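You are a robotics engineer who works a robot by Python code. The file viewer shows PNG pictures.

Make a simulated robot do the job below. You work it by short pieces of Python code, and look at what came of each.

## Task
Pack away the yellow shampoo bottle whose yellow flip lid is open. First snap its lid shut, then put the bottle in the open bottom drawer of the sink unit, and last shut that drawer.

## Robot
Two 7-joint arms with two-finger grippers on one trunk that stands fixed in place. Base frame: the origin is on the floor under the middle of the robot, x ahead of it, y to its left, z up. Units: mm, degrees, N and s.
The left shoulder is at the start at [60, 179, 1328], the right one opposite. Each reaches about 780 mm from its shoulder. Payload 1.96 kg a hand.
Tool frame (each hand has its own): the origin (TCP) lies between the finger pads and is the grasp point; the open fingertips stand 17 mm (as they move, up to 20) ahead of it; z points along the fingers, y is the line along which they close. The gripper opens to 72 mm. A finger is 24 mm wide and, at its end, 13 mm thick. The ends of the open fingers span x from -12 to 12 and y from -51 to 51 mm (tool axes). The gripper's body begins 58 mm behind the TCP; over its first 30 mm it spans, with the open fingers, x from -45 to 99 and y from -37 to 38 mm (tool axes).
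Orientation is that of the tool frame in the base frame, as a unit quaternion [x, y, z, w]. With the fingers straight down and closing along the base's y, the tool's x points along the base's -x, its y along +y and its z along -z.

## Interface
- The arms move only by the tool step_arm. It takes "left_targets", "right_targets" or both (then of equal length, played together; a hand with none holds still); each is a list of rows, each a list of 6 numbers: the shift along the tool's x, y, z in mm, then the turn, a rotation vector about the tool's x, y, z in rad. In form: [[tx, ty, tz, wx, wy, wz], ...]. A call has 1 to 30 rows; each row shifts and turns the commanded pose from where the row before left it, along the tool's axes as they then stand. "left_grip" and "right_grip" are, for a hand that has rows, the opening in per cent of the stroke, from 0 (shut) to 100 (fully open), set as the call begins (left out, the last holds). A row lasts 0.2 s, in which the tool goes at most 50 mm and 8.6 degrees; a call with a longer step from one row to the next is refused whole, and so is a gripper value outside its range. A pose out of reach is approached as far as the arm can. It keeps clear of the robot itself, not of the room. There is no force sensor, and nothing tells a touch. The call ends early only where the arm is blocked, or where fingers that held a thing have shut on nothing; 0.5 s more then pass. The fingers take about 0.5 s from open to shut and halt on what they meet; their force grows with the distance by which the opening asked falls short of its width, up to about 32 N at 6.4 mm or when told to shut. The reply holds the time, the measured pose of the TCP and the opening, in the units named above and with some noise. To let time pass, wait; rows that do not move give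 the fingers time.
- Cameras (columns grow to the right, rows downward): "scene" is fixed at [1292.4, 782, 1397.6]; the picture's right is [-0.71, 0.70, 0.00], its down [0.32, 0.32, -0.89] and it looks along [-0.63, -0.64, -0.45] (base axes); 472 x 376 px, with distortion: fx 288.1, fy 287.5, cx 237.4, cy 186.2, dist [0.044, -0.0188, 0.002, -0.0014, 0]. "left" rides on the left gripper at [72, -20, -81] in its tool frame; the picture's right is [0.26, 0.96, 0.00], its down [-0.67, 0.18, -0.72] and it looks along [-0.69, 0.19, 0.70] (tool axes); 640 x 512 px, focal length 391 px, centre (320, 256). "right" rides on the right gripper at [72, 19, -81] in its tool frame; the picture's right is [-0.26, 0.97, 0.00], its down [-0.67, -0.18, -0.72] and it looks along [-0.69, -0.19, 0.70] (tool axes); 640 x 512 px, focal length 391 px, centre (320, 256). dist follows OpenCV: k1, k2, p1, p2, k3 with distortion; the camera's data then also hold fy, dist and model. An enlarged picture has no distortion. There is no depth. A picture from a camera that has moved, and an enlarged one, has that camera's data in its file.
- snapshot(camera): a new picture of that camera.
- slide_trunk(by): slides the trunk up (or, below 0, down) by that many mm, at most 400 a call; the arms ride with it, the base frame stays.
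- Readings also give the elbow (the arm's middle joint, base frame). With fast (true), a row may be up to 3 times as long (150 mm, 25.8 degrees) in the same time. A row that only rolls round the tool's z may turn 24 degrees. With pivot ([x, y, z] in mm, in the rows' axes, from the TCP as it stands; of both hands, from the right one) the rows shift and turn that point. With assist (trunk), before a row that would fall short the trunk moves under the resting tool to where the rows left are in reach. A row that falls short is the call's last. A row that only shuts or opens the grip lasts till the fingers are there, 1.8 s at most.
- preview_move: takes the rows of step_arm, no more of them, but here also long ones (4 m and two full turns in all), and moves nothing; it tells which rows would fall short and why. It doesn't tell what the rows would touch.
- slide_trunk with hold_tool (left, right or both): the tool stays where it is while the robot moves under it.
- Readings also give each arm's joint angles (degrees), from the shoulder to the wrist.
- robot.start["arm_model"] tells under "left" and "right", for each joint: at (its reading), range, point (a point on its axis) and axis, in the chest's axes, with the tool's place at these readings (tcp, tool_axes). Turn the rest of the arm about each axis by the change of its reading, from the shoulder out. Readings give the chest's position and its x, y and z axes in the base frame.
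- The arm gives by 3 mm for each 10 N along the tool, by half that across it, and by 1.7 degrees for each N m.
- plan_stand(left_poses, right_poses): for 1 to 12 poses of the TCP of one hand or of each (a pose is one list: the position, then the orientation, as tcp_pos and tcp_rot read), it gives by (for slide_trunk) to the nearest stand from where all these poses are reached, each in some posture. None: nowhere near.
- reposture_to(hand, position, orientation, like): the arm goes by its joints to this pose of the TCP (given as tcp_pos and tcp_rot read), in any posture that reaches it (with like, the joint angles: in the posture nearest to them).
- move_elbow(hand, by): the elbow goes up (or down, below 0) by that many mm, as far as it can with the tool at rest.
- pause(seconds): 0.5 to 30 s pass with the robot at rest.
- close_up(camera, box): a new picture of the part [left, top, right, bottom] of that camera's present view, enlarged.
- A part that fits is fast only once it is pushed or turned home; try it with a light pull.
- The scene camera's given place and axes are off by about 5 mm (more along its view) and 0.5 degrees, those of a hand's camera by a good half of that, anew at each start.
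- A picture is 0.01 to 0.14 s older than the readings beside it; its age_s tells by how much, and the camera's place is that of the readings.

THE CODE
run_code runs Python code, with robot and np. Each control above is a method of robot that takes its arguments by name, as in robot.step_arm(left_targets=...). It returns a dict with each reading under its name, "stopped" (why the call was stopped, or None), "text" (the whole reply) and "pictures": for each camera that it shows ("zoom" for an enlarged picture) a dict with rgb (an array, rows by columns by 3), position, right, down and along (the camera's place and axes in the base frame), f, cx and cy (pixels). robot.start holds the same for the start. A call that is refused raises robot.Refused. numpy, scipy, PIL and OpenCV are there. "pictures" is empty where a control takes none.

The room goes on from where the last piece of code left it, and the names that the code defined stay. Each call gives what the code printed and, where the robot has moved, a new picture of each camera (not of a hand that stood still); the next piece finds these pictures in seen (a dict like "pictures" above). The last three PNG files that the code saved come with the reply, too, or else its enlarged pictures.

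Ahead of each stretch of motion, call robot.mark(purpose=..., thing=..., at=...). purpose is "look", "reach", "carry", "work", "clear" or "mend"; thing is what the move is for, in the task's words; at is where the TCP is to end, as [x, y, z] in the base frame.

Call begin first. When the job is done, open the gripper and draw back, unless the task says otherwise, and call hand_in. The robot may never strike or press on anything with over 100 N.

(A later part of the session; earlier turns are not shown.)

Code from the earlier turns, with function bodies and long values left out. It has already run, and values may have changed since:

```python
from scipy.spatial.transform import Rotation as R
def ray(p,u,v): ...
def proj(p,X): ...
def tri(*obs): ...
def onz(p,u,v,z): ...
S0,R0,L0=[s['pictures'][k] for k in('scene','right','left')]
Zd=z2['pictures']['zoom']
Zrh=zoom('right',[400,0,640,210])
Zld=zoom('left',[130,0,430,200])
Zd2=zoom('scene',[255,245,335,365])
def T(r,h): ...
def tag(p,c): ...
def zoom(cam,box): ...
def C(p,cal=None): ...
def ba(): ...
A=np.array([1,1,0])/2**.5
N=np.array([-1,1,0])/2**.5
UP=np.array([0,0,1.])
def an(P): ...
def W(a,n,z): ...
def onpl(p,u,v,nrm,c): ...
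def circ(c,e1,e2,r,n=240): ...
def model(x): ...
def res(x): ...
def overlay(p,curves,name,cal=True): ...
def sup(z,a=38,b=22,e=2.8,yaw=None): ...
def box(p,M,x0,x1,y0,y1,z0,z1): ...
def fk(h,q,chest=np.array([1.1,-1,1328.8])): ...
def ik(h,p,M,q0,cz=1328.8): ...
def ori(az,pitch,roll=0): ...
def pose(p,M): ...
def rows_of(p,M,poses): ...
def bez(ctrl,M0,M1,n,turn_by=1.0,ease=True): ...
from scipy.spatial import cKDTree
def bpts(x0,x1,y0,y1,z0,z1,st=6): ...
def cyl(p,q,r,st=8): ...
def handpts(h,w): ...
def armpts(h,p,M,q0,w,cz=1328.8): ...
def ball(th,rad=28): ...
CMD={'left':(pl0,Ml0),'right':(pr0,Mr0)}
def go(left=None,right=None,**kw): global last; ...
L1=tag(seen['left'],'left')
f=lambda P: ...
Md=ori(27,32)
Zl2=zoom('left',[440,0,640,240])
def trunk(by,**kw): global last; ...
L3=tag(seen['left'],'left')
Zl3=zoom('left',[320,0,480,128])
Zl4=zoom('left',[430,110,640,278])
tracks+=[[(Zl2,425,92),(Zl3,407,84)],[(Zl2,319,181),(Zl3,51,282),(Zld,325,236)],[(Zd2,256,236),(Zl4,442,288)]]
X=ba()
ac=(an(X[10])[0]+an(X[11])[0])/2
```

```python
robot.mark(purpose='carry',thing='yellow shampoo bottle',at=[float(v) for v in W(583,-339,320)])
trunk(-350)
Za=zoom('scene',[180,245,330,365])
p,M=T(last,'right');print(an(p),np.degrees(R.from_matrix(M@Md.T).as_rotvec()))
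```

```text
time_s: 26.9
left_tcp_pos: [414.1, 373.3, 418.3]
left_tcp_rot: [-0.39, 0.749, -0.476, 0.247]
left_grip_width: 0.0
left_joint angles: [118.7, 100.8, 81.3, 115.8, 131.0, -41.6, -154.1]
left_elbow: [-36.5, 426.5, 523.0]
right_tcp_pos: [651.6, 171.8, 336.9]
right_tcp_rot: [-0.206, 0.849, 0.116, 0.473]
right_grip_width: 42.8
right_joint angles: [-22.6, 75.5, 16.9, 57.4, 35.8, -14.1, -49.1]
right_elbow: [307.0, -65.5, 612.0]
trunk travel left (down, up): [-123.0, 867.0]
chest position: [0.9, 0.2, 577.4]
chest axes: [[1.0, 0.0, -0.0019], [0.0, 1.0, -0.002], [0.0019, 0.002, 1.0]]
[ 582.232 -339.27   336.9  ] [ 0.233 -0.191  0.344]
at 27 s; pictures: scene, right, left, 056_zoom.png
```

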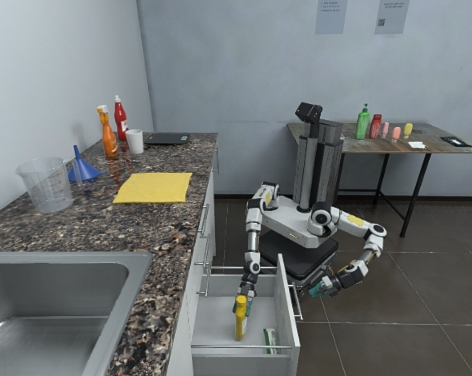

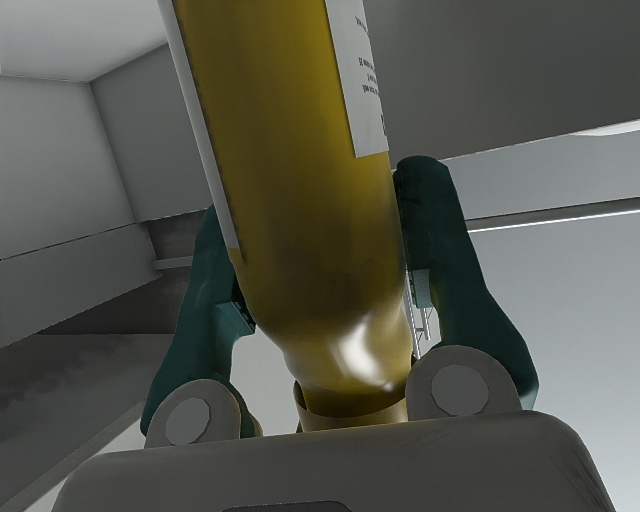

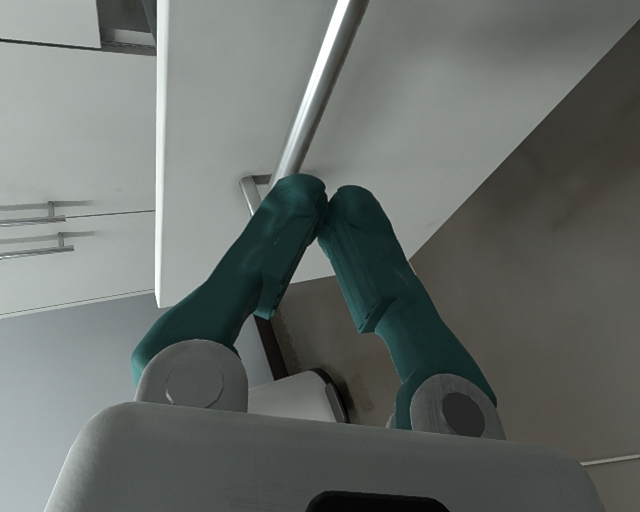

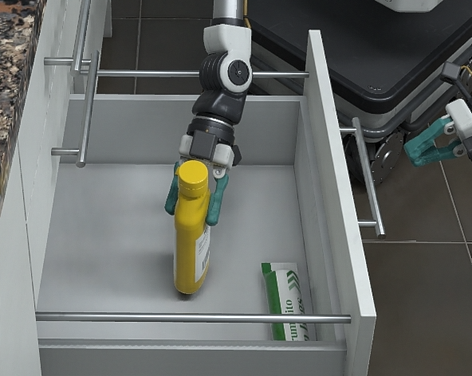

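```python
R4=tag(seen['right'],'right');L4=tag(seen['left'],'left')
a,b=tri((C(Zl2),425,92),(C(Zl3),407,84),(C(R4),89.5,82));print(an(a),b)
print(an(onpl(R4,89.5,82,A,768)))
o,d=ray(R4,89.5,82);print(an(o+d*(768-o@A)/(d@A)))
print('upper drawer underside',an(onpl(R4,100,334,A,785)),an(onpl(R4,170,334,A,785)))
print('upper front lower edge',an(onpl(R4,60,450,N,-535)),an(onpl(R4,100,445,N,-517)))
print('handle',[an(onpl(L4,u,v,N,-101)) for u,v in((353,0),(320,90),(290,165))],an(onpl(L4,168,100,N,-139)))
```

```text
[ 768.704 -651.845  186.058] [1.4, 2.4, 3.8]
[ 768.    -645.164  186.385]
[ 768.    -649.447  188.8  ]
upper drawer underside [ 785.    -811.061  464.027] [ 785.    -674.597  465.205]
upper front lower edge [ 583.709 -535.     436.469] [ 595.463 -517.     440.256]
handle [array([ 522.829, -101.   ,  388.708]), array([ 557.448, -101.   ,  388.191]), array([ 599.47, -101.  ,  388.92])] [ 594.749 -139.     438.246]
at 27 s; pictures: none, as the robot has not moved
```

```python
p,M=T(last,'right');CMD['right']=(p,M)
Me=ori(27.3,32);pe=p-19.5*UP
robot.mark(purpose='carry',thing='yellow shampoo bottle',at=[float(v) for v in pe])
go(right=bez([p,pe],M,Me,4))
Za=zoom('scene',[205,280,285,350])
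```

```text
right err [ 1.  -0.1  3.6] [-0.022  0.011 -0.062]
time_s: 28.0
left_tcp_pos: [414.0, 373.2, 418.6]
left_tcp_rot: [-0.39, 0.749, -0.476, 0.248]
left_grip_width: 0.0
left_joint angles: [118.7, 100.8, 81.3, 115.7, 131.0, -41.7, -154.1]
left_elbow: [-36.5, 426.5, 523.0]
right_tcp_pos: [652.6, 171.7, 321.0]
right_tcp_rot: [-0.206, 0.85, 0.114, 0.471]
right_grip_width: 42.8
right_joint angles: [-23.1, 78.4, 16.7, 54.6, 35.4, -14.1, -48.9]
right_elbow: [306.9, -64.2, 598.7]
right joints allow a turn about the tool's z of: [230.0, -290.0]
trunk travel left (down, up): [-123.0, 867.0]
chest position: [0.9, 1.8, 577.7]
chest axes: [[1.0, 0.0, -0.001], [0.0, 1.0, -0.0017], [0.001, 0.0017, 1.0]]
at 28 s; pictures: scene, right, 059_zoom.png
```

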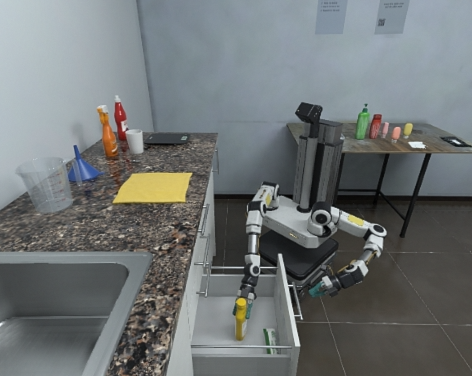

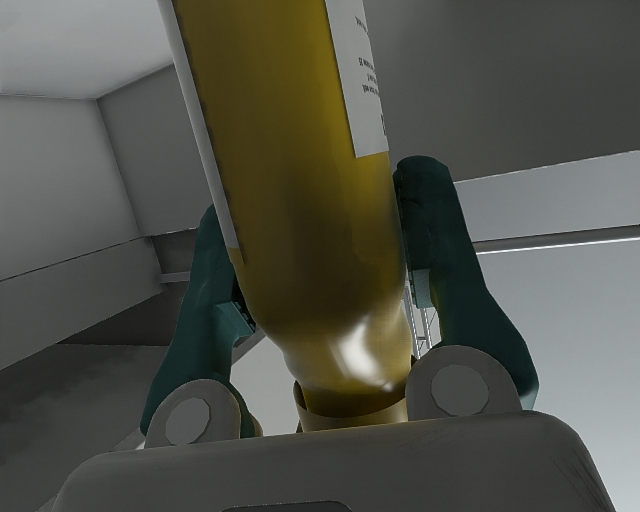

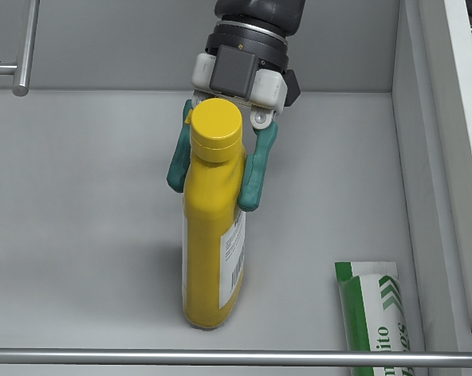

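```python
pe,Me=CMD['right'];pk=W(305,-320,560);Mk=ori(25,42)
e=np.array([np.cos(np.radians(27.3)),np.sin(np.radians(27.3)),0])
rp=bez([pe,pe-55*e+45*UP,pe-15*e+150*UP,pe-50*e+240*UP,pk],Me,Mk,14)
rail=cKDTree(np.vstack([cyl(W(366,-520,381),W(366,-158,381),6,4),np.array([W(a,n,z) for a in(358,373) for n in range(-520,-150,6) for z in range(190,336,6)])]))
q2=last['right_joint angles']
for b,Mb in rp:
    RP,q2,e2=armpts('right',b,Mb,q2,72,577.7);print(an(b).round(),round(rail.query(RP)[0].min()),round(e2))
t=robot.preview_move(right_targets=rows_of(pe,Me,rp))['text'];print(t)
if 'every row' in t:
    robot.mark(purpose='clear',thing='yellow shampoo bottle',at=[float(v) for v in pk])
    go(right=[(pe,Me)],right_grip=100)
```

```text
[ 573. -336.  327.] 17 0
[ 563. -333.  345.] 27 0
[ 556. -331.  371.] 48 0
[ 550. -330.  403.] 41 0
[ 542. -329.  438.] 49 0
[ 528. -328.  474.] 70 0
[ 503. -327.  506.] 86 0
[ 470. -325.  529.] 107 0
[ 434. -324.  543.] 126 0
[ 399. -322.  552.] 146 0
[ 366. -321.  557.] 149 0
[ 339. -321.  559.] 151 0
[ 318. -320.  560.] 154 0
[ 305. -320.  560.] 157 0
every row is in reach
right err [ 1.   0.2 -0.5] [-0.1    0.096  0.049]
time_s: 29.5
left_tcp_pos: [414.2, 373.3, 417.9]
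left_tcp_rot: [-0.39, 0.749, -0.475, 0.247]
left_grip_width: 0.0
left_joint angles: [118.6, 100.8, 81.3, 115.7, 131.0, -41.7, -154.1]
left_elbow: [-36.5, 426.5, 523.0]
right_tcp_pos: [652.6, 172.0, 316.9]
right_tcp_rot: [-0.207, 0.85, 0.114, 0.47]
right_grip_width: 71.9
right_joint angles: [-23.8, 79.4, 16.2, 53.3, 36.1, -13.7, -49.2]
right_elbow: [307.2, -60.1, 597.8]
right joints allow a turn about the tool's z of: [230.0, -290.0]
trunk travel left (down, up): [-123.0, 867.0]
chest position: [1.2, 1.9, 577.5]
chest axes: [[1.0, 0.0, -0.0015], [0.0, 1.0, -0.0019], [0.0015, 0.0019, 1.0]]
at 29 s; pictures: scene, right
```

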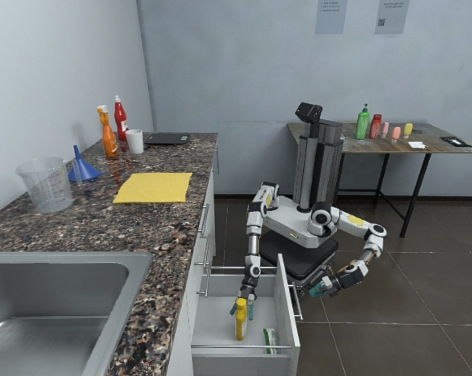

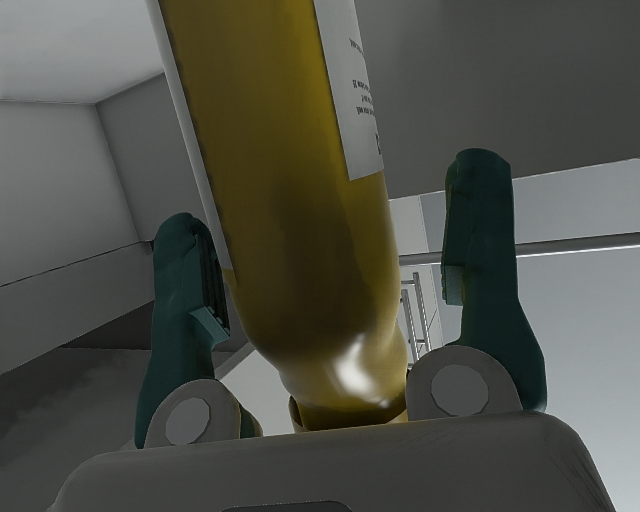

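```python
pl,Ml=T(last,'left');CMD['left']=(pl,Ml)
cands=[ori(-45,22,-90)@R.from_euler('y',sg*10,degrees=True).as_matrix() for sg in(1,-1)]
Mh=min(cands,key=lambda M:R.from_matrix(M.T@Ml).magnitude());print(np.degrees(R.from_matrix(Mh.T@Ml).magnitude()))
ph=W(565,-101,389.5)-4*Mh[:,2]
lp=[(pl,Ml)]*7+bez([pl,ph-35*Mh[:,2],ph],Ml,Mh,7)
t=robot.preview_move(left_targets=rows_of(pl,Ml,lp+[(ph-N*d,Mh) for d in np.linspace(40,386,10)]))['text'];print(t)
if 'every row' in t:
    robot.mark(purpose='clear',thing='yellow shampoo bottle',at=[float(v) for v in pk])
    go(right=rp)
    Za=zoom('scene',[205,280,285,350])
    robot.mark(purpose='reach',thing='bottom drawer',at=[float(v) for v in ph])
    go(left=lp[7:],left_grip=48)
    Zb_=zoom('scene',[265,265,335,330])
```

```text
5.235576557631004
left hand would fall short: row 20, 21, 22, 23, 24 (row 20: the arm would meet the other arm; short by 15.0 mm and 0.0 degrees; another posture of the arm reaches the last pose; with assist the robot looks for a place from which the rows are in reach)
at 29 s; pictures: scene
```

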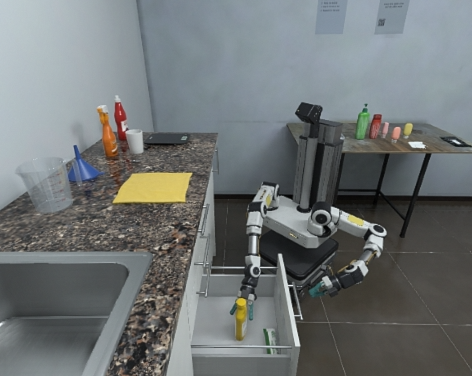

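```python
robot.mark(purpose='clear',thing='yellow shampoo bottle',at=[float(v) for v in pk])
go(right=rp)
Za=zoom('scene',[205,280,285,350])
t=robot.preview_move(left_targets=rows_of(pl,Ml,lp[7:]+[(ph-N*d,Mh) for d in np.linspace(40,386,10)]))['text'];print(t)
if 'every row' in t and last['stopped'] is None:
    robot.mark(purpose='reach',thing='bottom drawer',at=[float(v) for v in ph])
    go(left=lp[7:],left_grip=48)
    Zb_=zoom('scene',[265,265,335,330])
```

```text
right err [-0.142  1.607  1.9  ] [-0.326 -0.057 -0.112]
time_s: 33.4
left_tcp_pos: [414.0, 373.3, 418.1]
left_tcp_rot: [-0.39, 0.749, -0.475, 0.247]
left_grip_width: 0.0
left_joint angles: [118.6, 100.9, 81.3, 115.5, 131.0, -41.8, -154.2]
left_elbow: [-36.8, 428.7, 522.6]
right_tcp_pos: [441.8, -9.0, 561.9]
right_tcp_rot: [-0.198, 0.892, 0.085, 0.397]
right_grip_width: 71.9
right_joint angles: [-59.7, -6.9, -34.7, 133.0, -33.6, 5.4, 30.6]
right_elbow: [74.8, -193.3, 847.6]
right joints allow a turn about the tool's z of: [240.0, -240.0]
trunk travel left (down, up): [-123.0, 867.0]
chest position: [-0.4, 0.5, 577.3]
chest axes: [[1.0, 0.0, -0.0006], [0.0, 1.0, -0.0013], [0.0006, 0.0013, 1.0]]
every row is in reach
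left err [-0.559  1.711 -2.276] [-0.194 -0.075 -0.193]
time_s: 35.8
left_tcp_pos: [467.3, 331.9, 388.7]
left_tcp_rot: [-0.36, 0.744, -0.489, 0.279]
left_grip_width: 34.9
left_joint angles: [108.4, 105.8, 77.7, 112.7, 126.0, -31.4, -155.8]
left_elbow: [11.8, 434.3, 496.5]
right_tcp_pos: [442.0, -8.6, 561.9]
right_tcp_rot: [-0.197, 0.892, 0.084, 0.397]
right_grip_width: 71.9
right_joint angles: [-59.7, -6.9, -34.7, 132.8, -33.4, 5.6, 30.5]
right_elbow: [76.1, -194.4, 848.6]
left joints allow a turn about the tool's z of: [20.0, -350.0]
trunk travel left (down, up): [-123.0, 867.0]
chest position: [-0.2, 0.5, 576.9]
chest axes: [[1.0, 0.0, -0.0008], [0.0, 1.0, -0.0012], [0.0008, 0.0012, 1.0]]
at 36 s; pictures: scene, right, left, 067_zoom.png, 070_zoom.png
```

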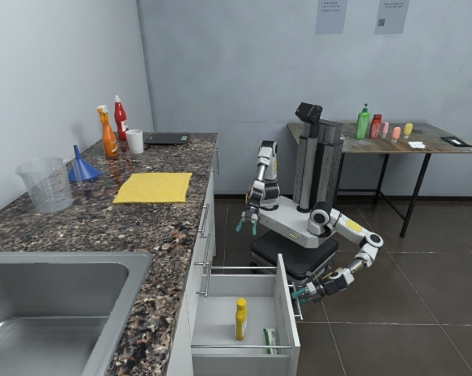

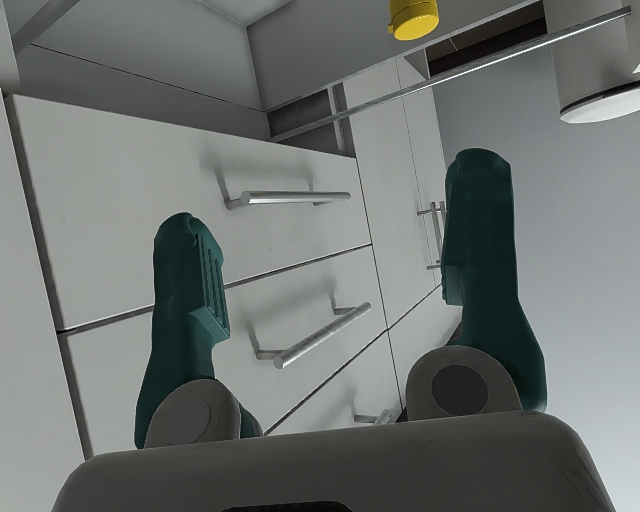

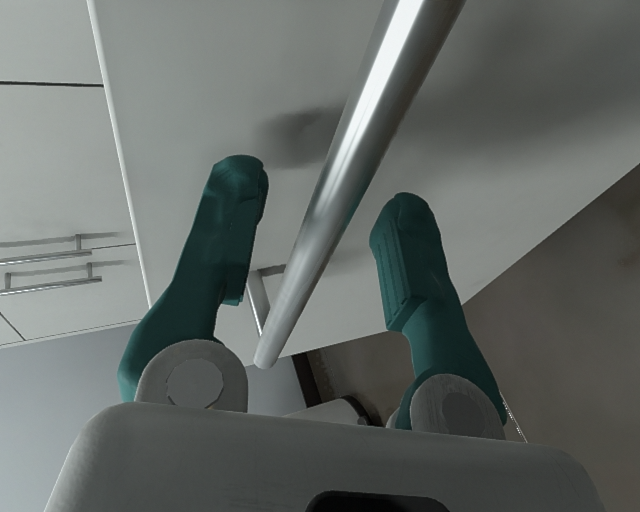

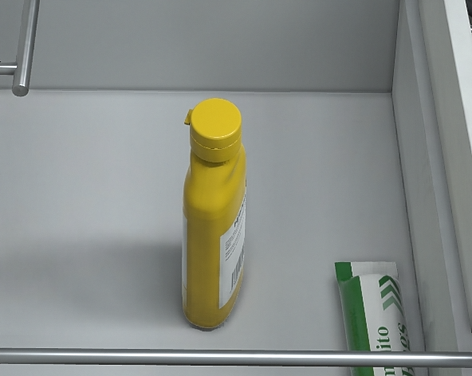

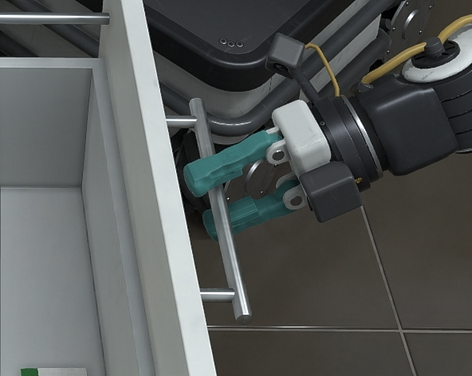

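```python
R5=tag(seen['right'],'right');Zlid=zoom('right',[365,0,465,80])
robot.mark(purpose='work',thing='bottom drawer',at=[float(v) for v in ph-380*N])
go(left=[(ph,Mh)],left_grip=0)
v=np.array([.15,.35,.6,.85]+[1]*15+[.85,.65,.45,.3,.2,.12]);d=np.cumsum(v)/v.sum()*381
if 5<last['left_grip_width']<18:
    go(left=[(ph-N*k,Mh) for k in d])
    print(an(T(last,'left')[0]))
    Za=zoom('scene',[165,240,275,376])
```

```text
left err [ 1.741  0.711 -0.076] [-0.153 -0.16  -0.137]
time_s: 36.7
left_tcp_pos: [469.6, 330.9, 390.9]
left_tcp_rot: [-0.36, 0.744, -0.489, 0.28]
left_grip_width: 6.1
left_joint angles: [108.2, 105.8, 77.9, 112.5, 126.1, -31.5, -155.8]
left_elbow: [11.7, 434.3, 498.4]
right_tcp_pos: [441.9, -8.8, 561.9]
right_tcp_rot: [-0.198, 0.892, 0.085, 0.398]
right_grip_width: 71.9
right_joint angles: [-59.7, -6.8, -34.7, 132.8, -33.4, 5.6, 30.5]
right_elbow: [76.1, -194.4, 848.6]
left joints allow a turn about the tool's z of: [20.0, -350.0]
trunk travel left (down, up): [-123.0, 867.0]
chest position: [-0.3, 0.4, 577.0]
chest axes: [[1.0, -0.0001, -0.0006], [0.0001, 1.0, -0.001], [0.0006, 0.001, 1.0]]
left err [ 1.233  0.319 -0.876] [-0.083  0.267 -0.197]
time_s: 42.0
left_tcp_pos: [738.5, 61.1, 390.1]
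left_tcp_rot: [-0.361, 0.745, -0.487, 0.277]
left_grip_width: 4.8
left_joint angles: [28.4, 96.8, 77.4, 56.6, 126.3, -9.3, -130.7]
left_elbow: [310.5, 273.0, 539.1]
right_tcp_pos: [442.3, -7.6, 560.2]
right_tcp_rot: [-0.196, 0.893, 0.085, 0.397]
right_grip_width: 71.9
right_joint angles: [-59.1, -7.1, -33.9, 132.9, -34.0, 5.8, 31.0]
right_elbow: [73.0, -195.5, 847.0]
left joints allow a turn about the tool's z of: [50.0, -330.0]
trunk travel left (down, up): [-123.0, 867.0]
chest position: [1.6, -0.4, 577.6]
chest axes: [[1.0, 0.0002, -0.0027], [-0.0002, 1.0, -0.0004], [0.0027, 0.0004, 1.0]]
[ 565.403 -478.994  390.1  ]
at 42 s; pictures: scene, left, 072_zoom.png, 075_zoom.png
```

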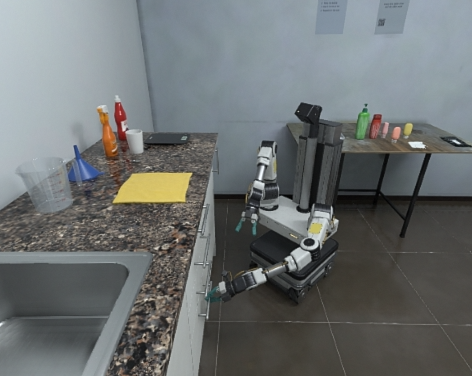

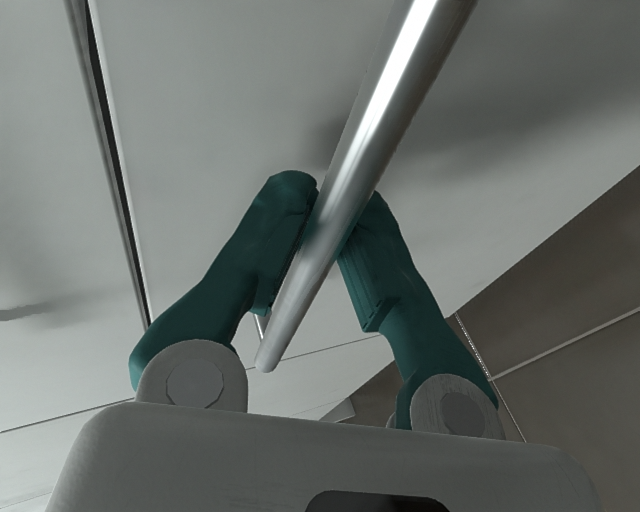

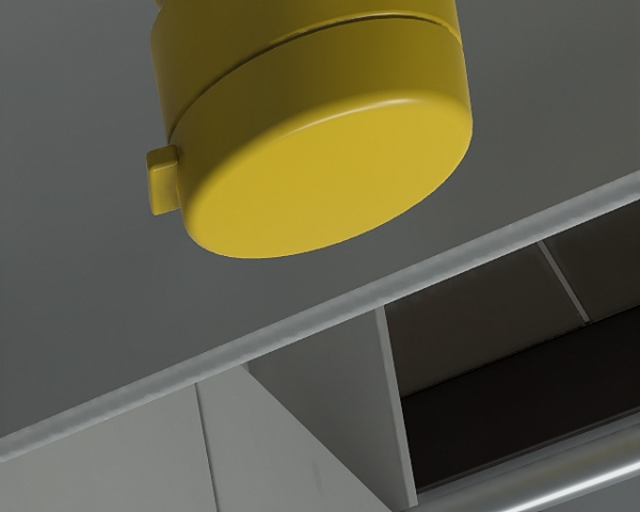

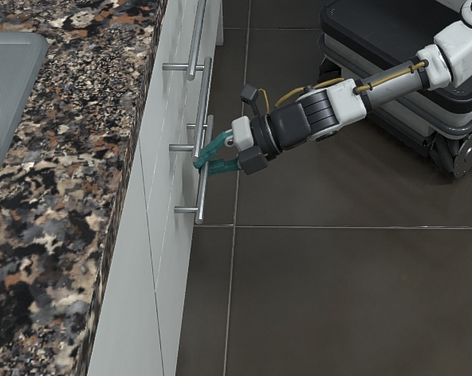

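```python
R6=tag(robot.snapshot(camera='right')['pictures']['right'],'right')
Z1=zoom('right',[0,55,100,135]);Z2=zoom('right',[190,70,390,230]);Z3=zoom('scene',[190,275,230,325])
```

```text
at 42 s; pictures: 078_zoom.png, 079_zoom.png, 080_zoom.png
```

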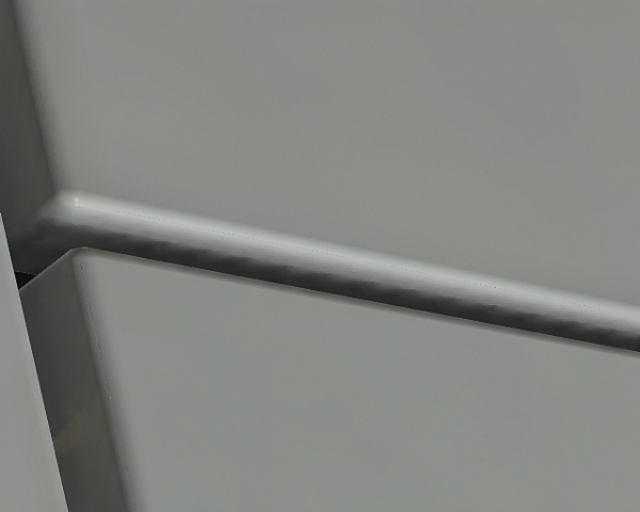

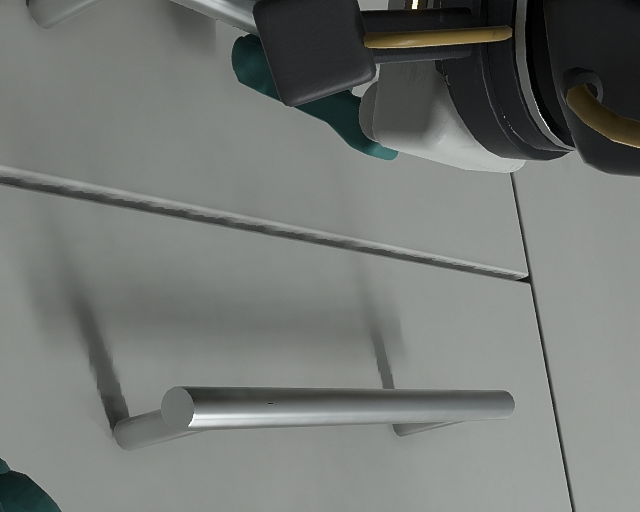

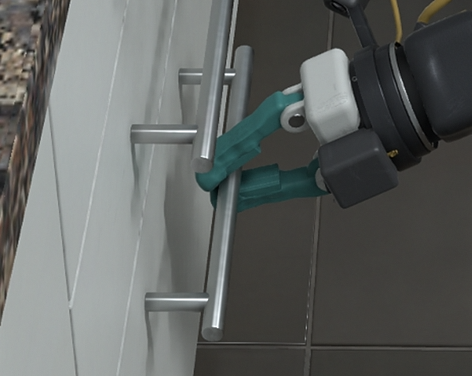

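```python
p0=CMD['left'][0];p1=p0-120*Mh[:,2]
robot.mark(purpose='clear',thing='bottom drawer',at=[float(v) for v in p1])
go(left=[(p0,Mh)],left_grip=45)
go(left=bez([p0,p1],Mh,Mh,6))
Z1=zoom('right',[0,55,100,135]);Z2=zoom('scene',[0,85,240,275])
```

```text
left err [2.033 0.319 1.224] [-0.031 -0.351  0.189]
time_s: 42.8
left_tcp_pos: [739.3, 61.1, 392.2]
left_tcp_rot: [-0.361, 0.743, -0.488, 0.283]
left_grip_width: 32.0
left_joint angles: [28.4, 96.3, 76.5, 57.0, 126.2, -7.9, -129.9]
left_elbow: [310.5, 276.2, 539.0]
right_tcp_pos: [442.2, -7.9, 560.1]
right_tcp_rot: [-0.196, 0.893, 0.085, 0.397]
right_grip_width: 71.9
right_joint angles: [-59.2, -7.0, -34.1, 132.9, -33.8, 5.7, 30.9]
right_elbow: [73.7, -192.7, 848.1]
left joints allow a turn about the tool's z of: [50.0, -330.0]
trunk travel left (down, up): [-123.0, 867.0]
chest position: [1.3, -0.4, 577.8]
chest axes: [[1.0, 0.0, -0.0021], [0.0, 1.0, -0.0003], [0.0021, 0.0003, 1.0]]
left err [ 0.546  1.274 -0.046] [-0.031 -0.351  0.189]
time_s: 44.5
left_tcp_pos: [645.6, 124.8, 435.2]
left_tcp_rot: [-0.361, 0.743, -0.488, 0.283]
left_grip_width: 32.0
left_joint angles: [51.1, 74.7, 64.1, 94.3, 128.1, 5.3, -116.4]
left_elbow: [250.5, 364.9, 632.9]
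right_tcp_pos: [442.0, -7.6, 560.0]
right_tcp_rot: [-0.196, 0.893, 0.085, 0.397]
right_grip_width: 71.9
right_joint angles: [-59.3, -7.0, -34.2, 132.9, -33.7, 5.7, 30.8]
right_elbow: [73.7, -192.7, 848.1]
left joints allow a turn about the tool's z of: [100.0, -330.0]
trunk travel left (down, up): [-123.0, 867.0]
chest position: [1.1, -0.2, 577.7]
chest axes: [[1.0, 0.0, -0.0017], [0.0, 1.0, -0.0006], [0.0017, 0.0006, 1.0]]
at 45 s; pictures: scene, left, 083_zoom.png, 084_zoom.png
```

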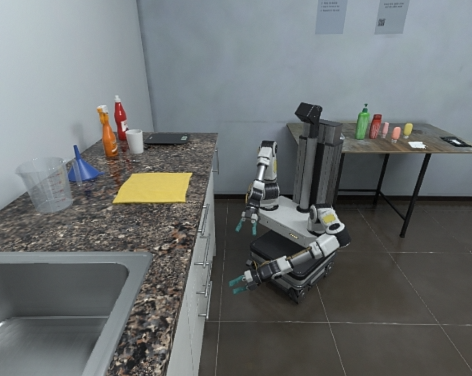

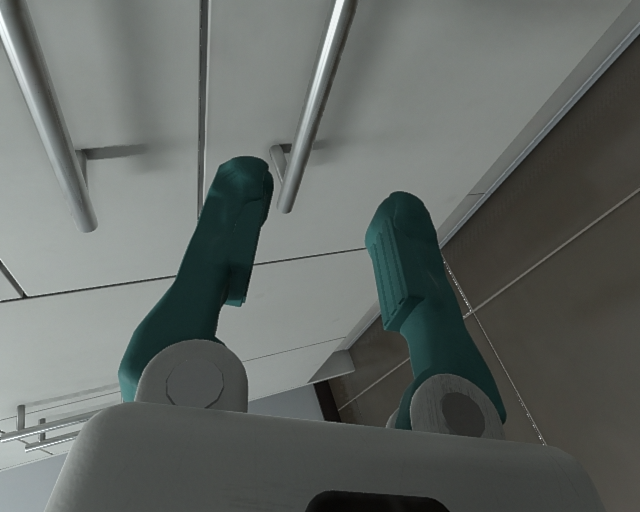

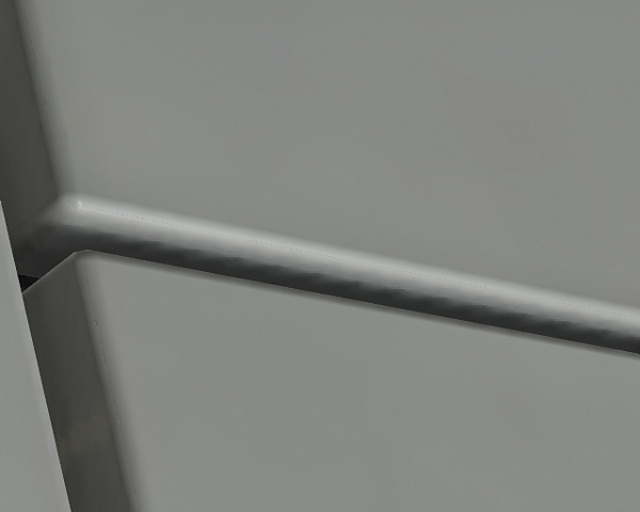

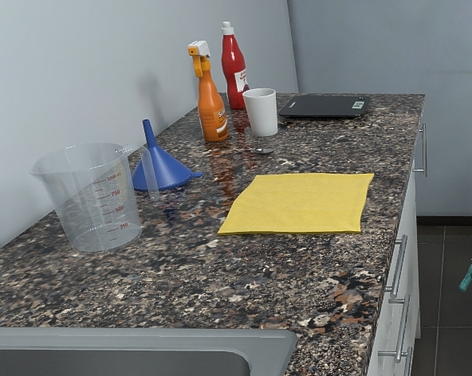

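Request:
hand_in()

```text
Handed in.
```

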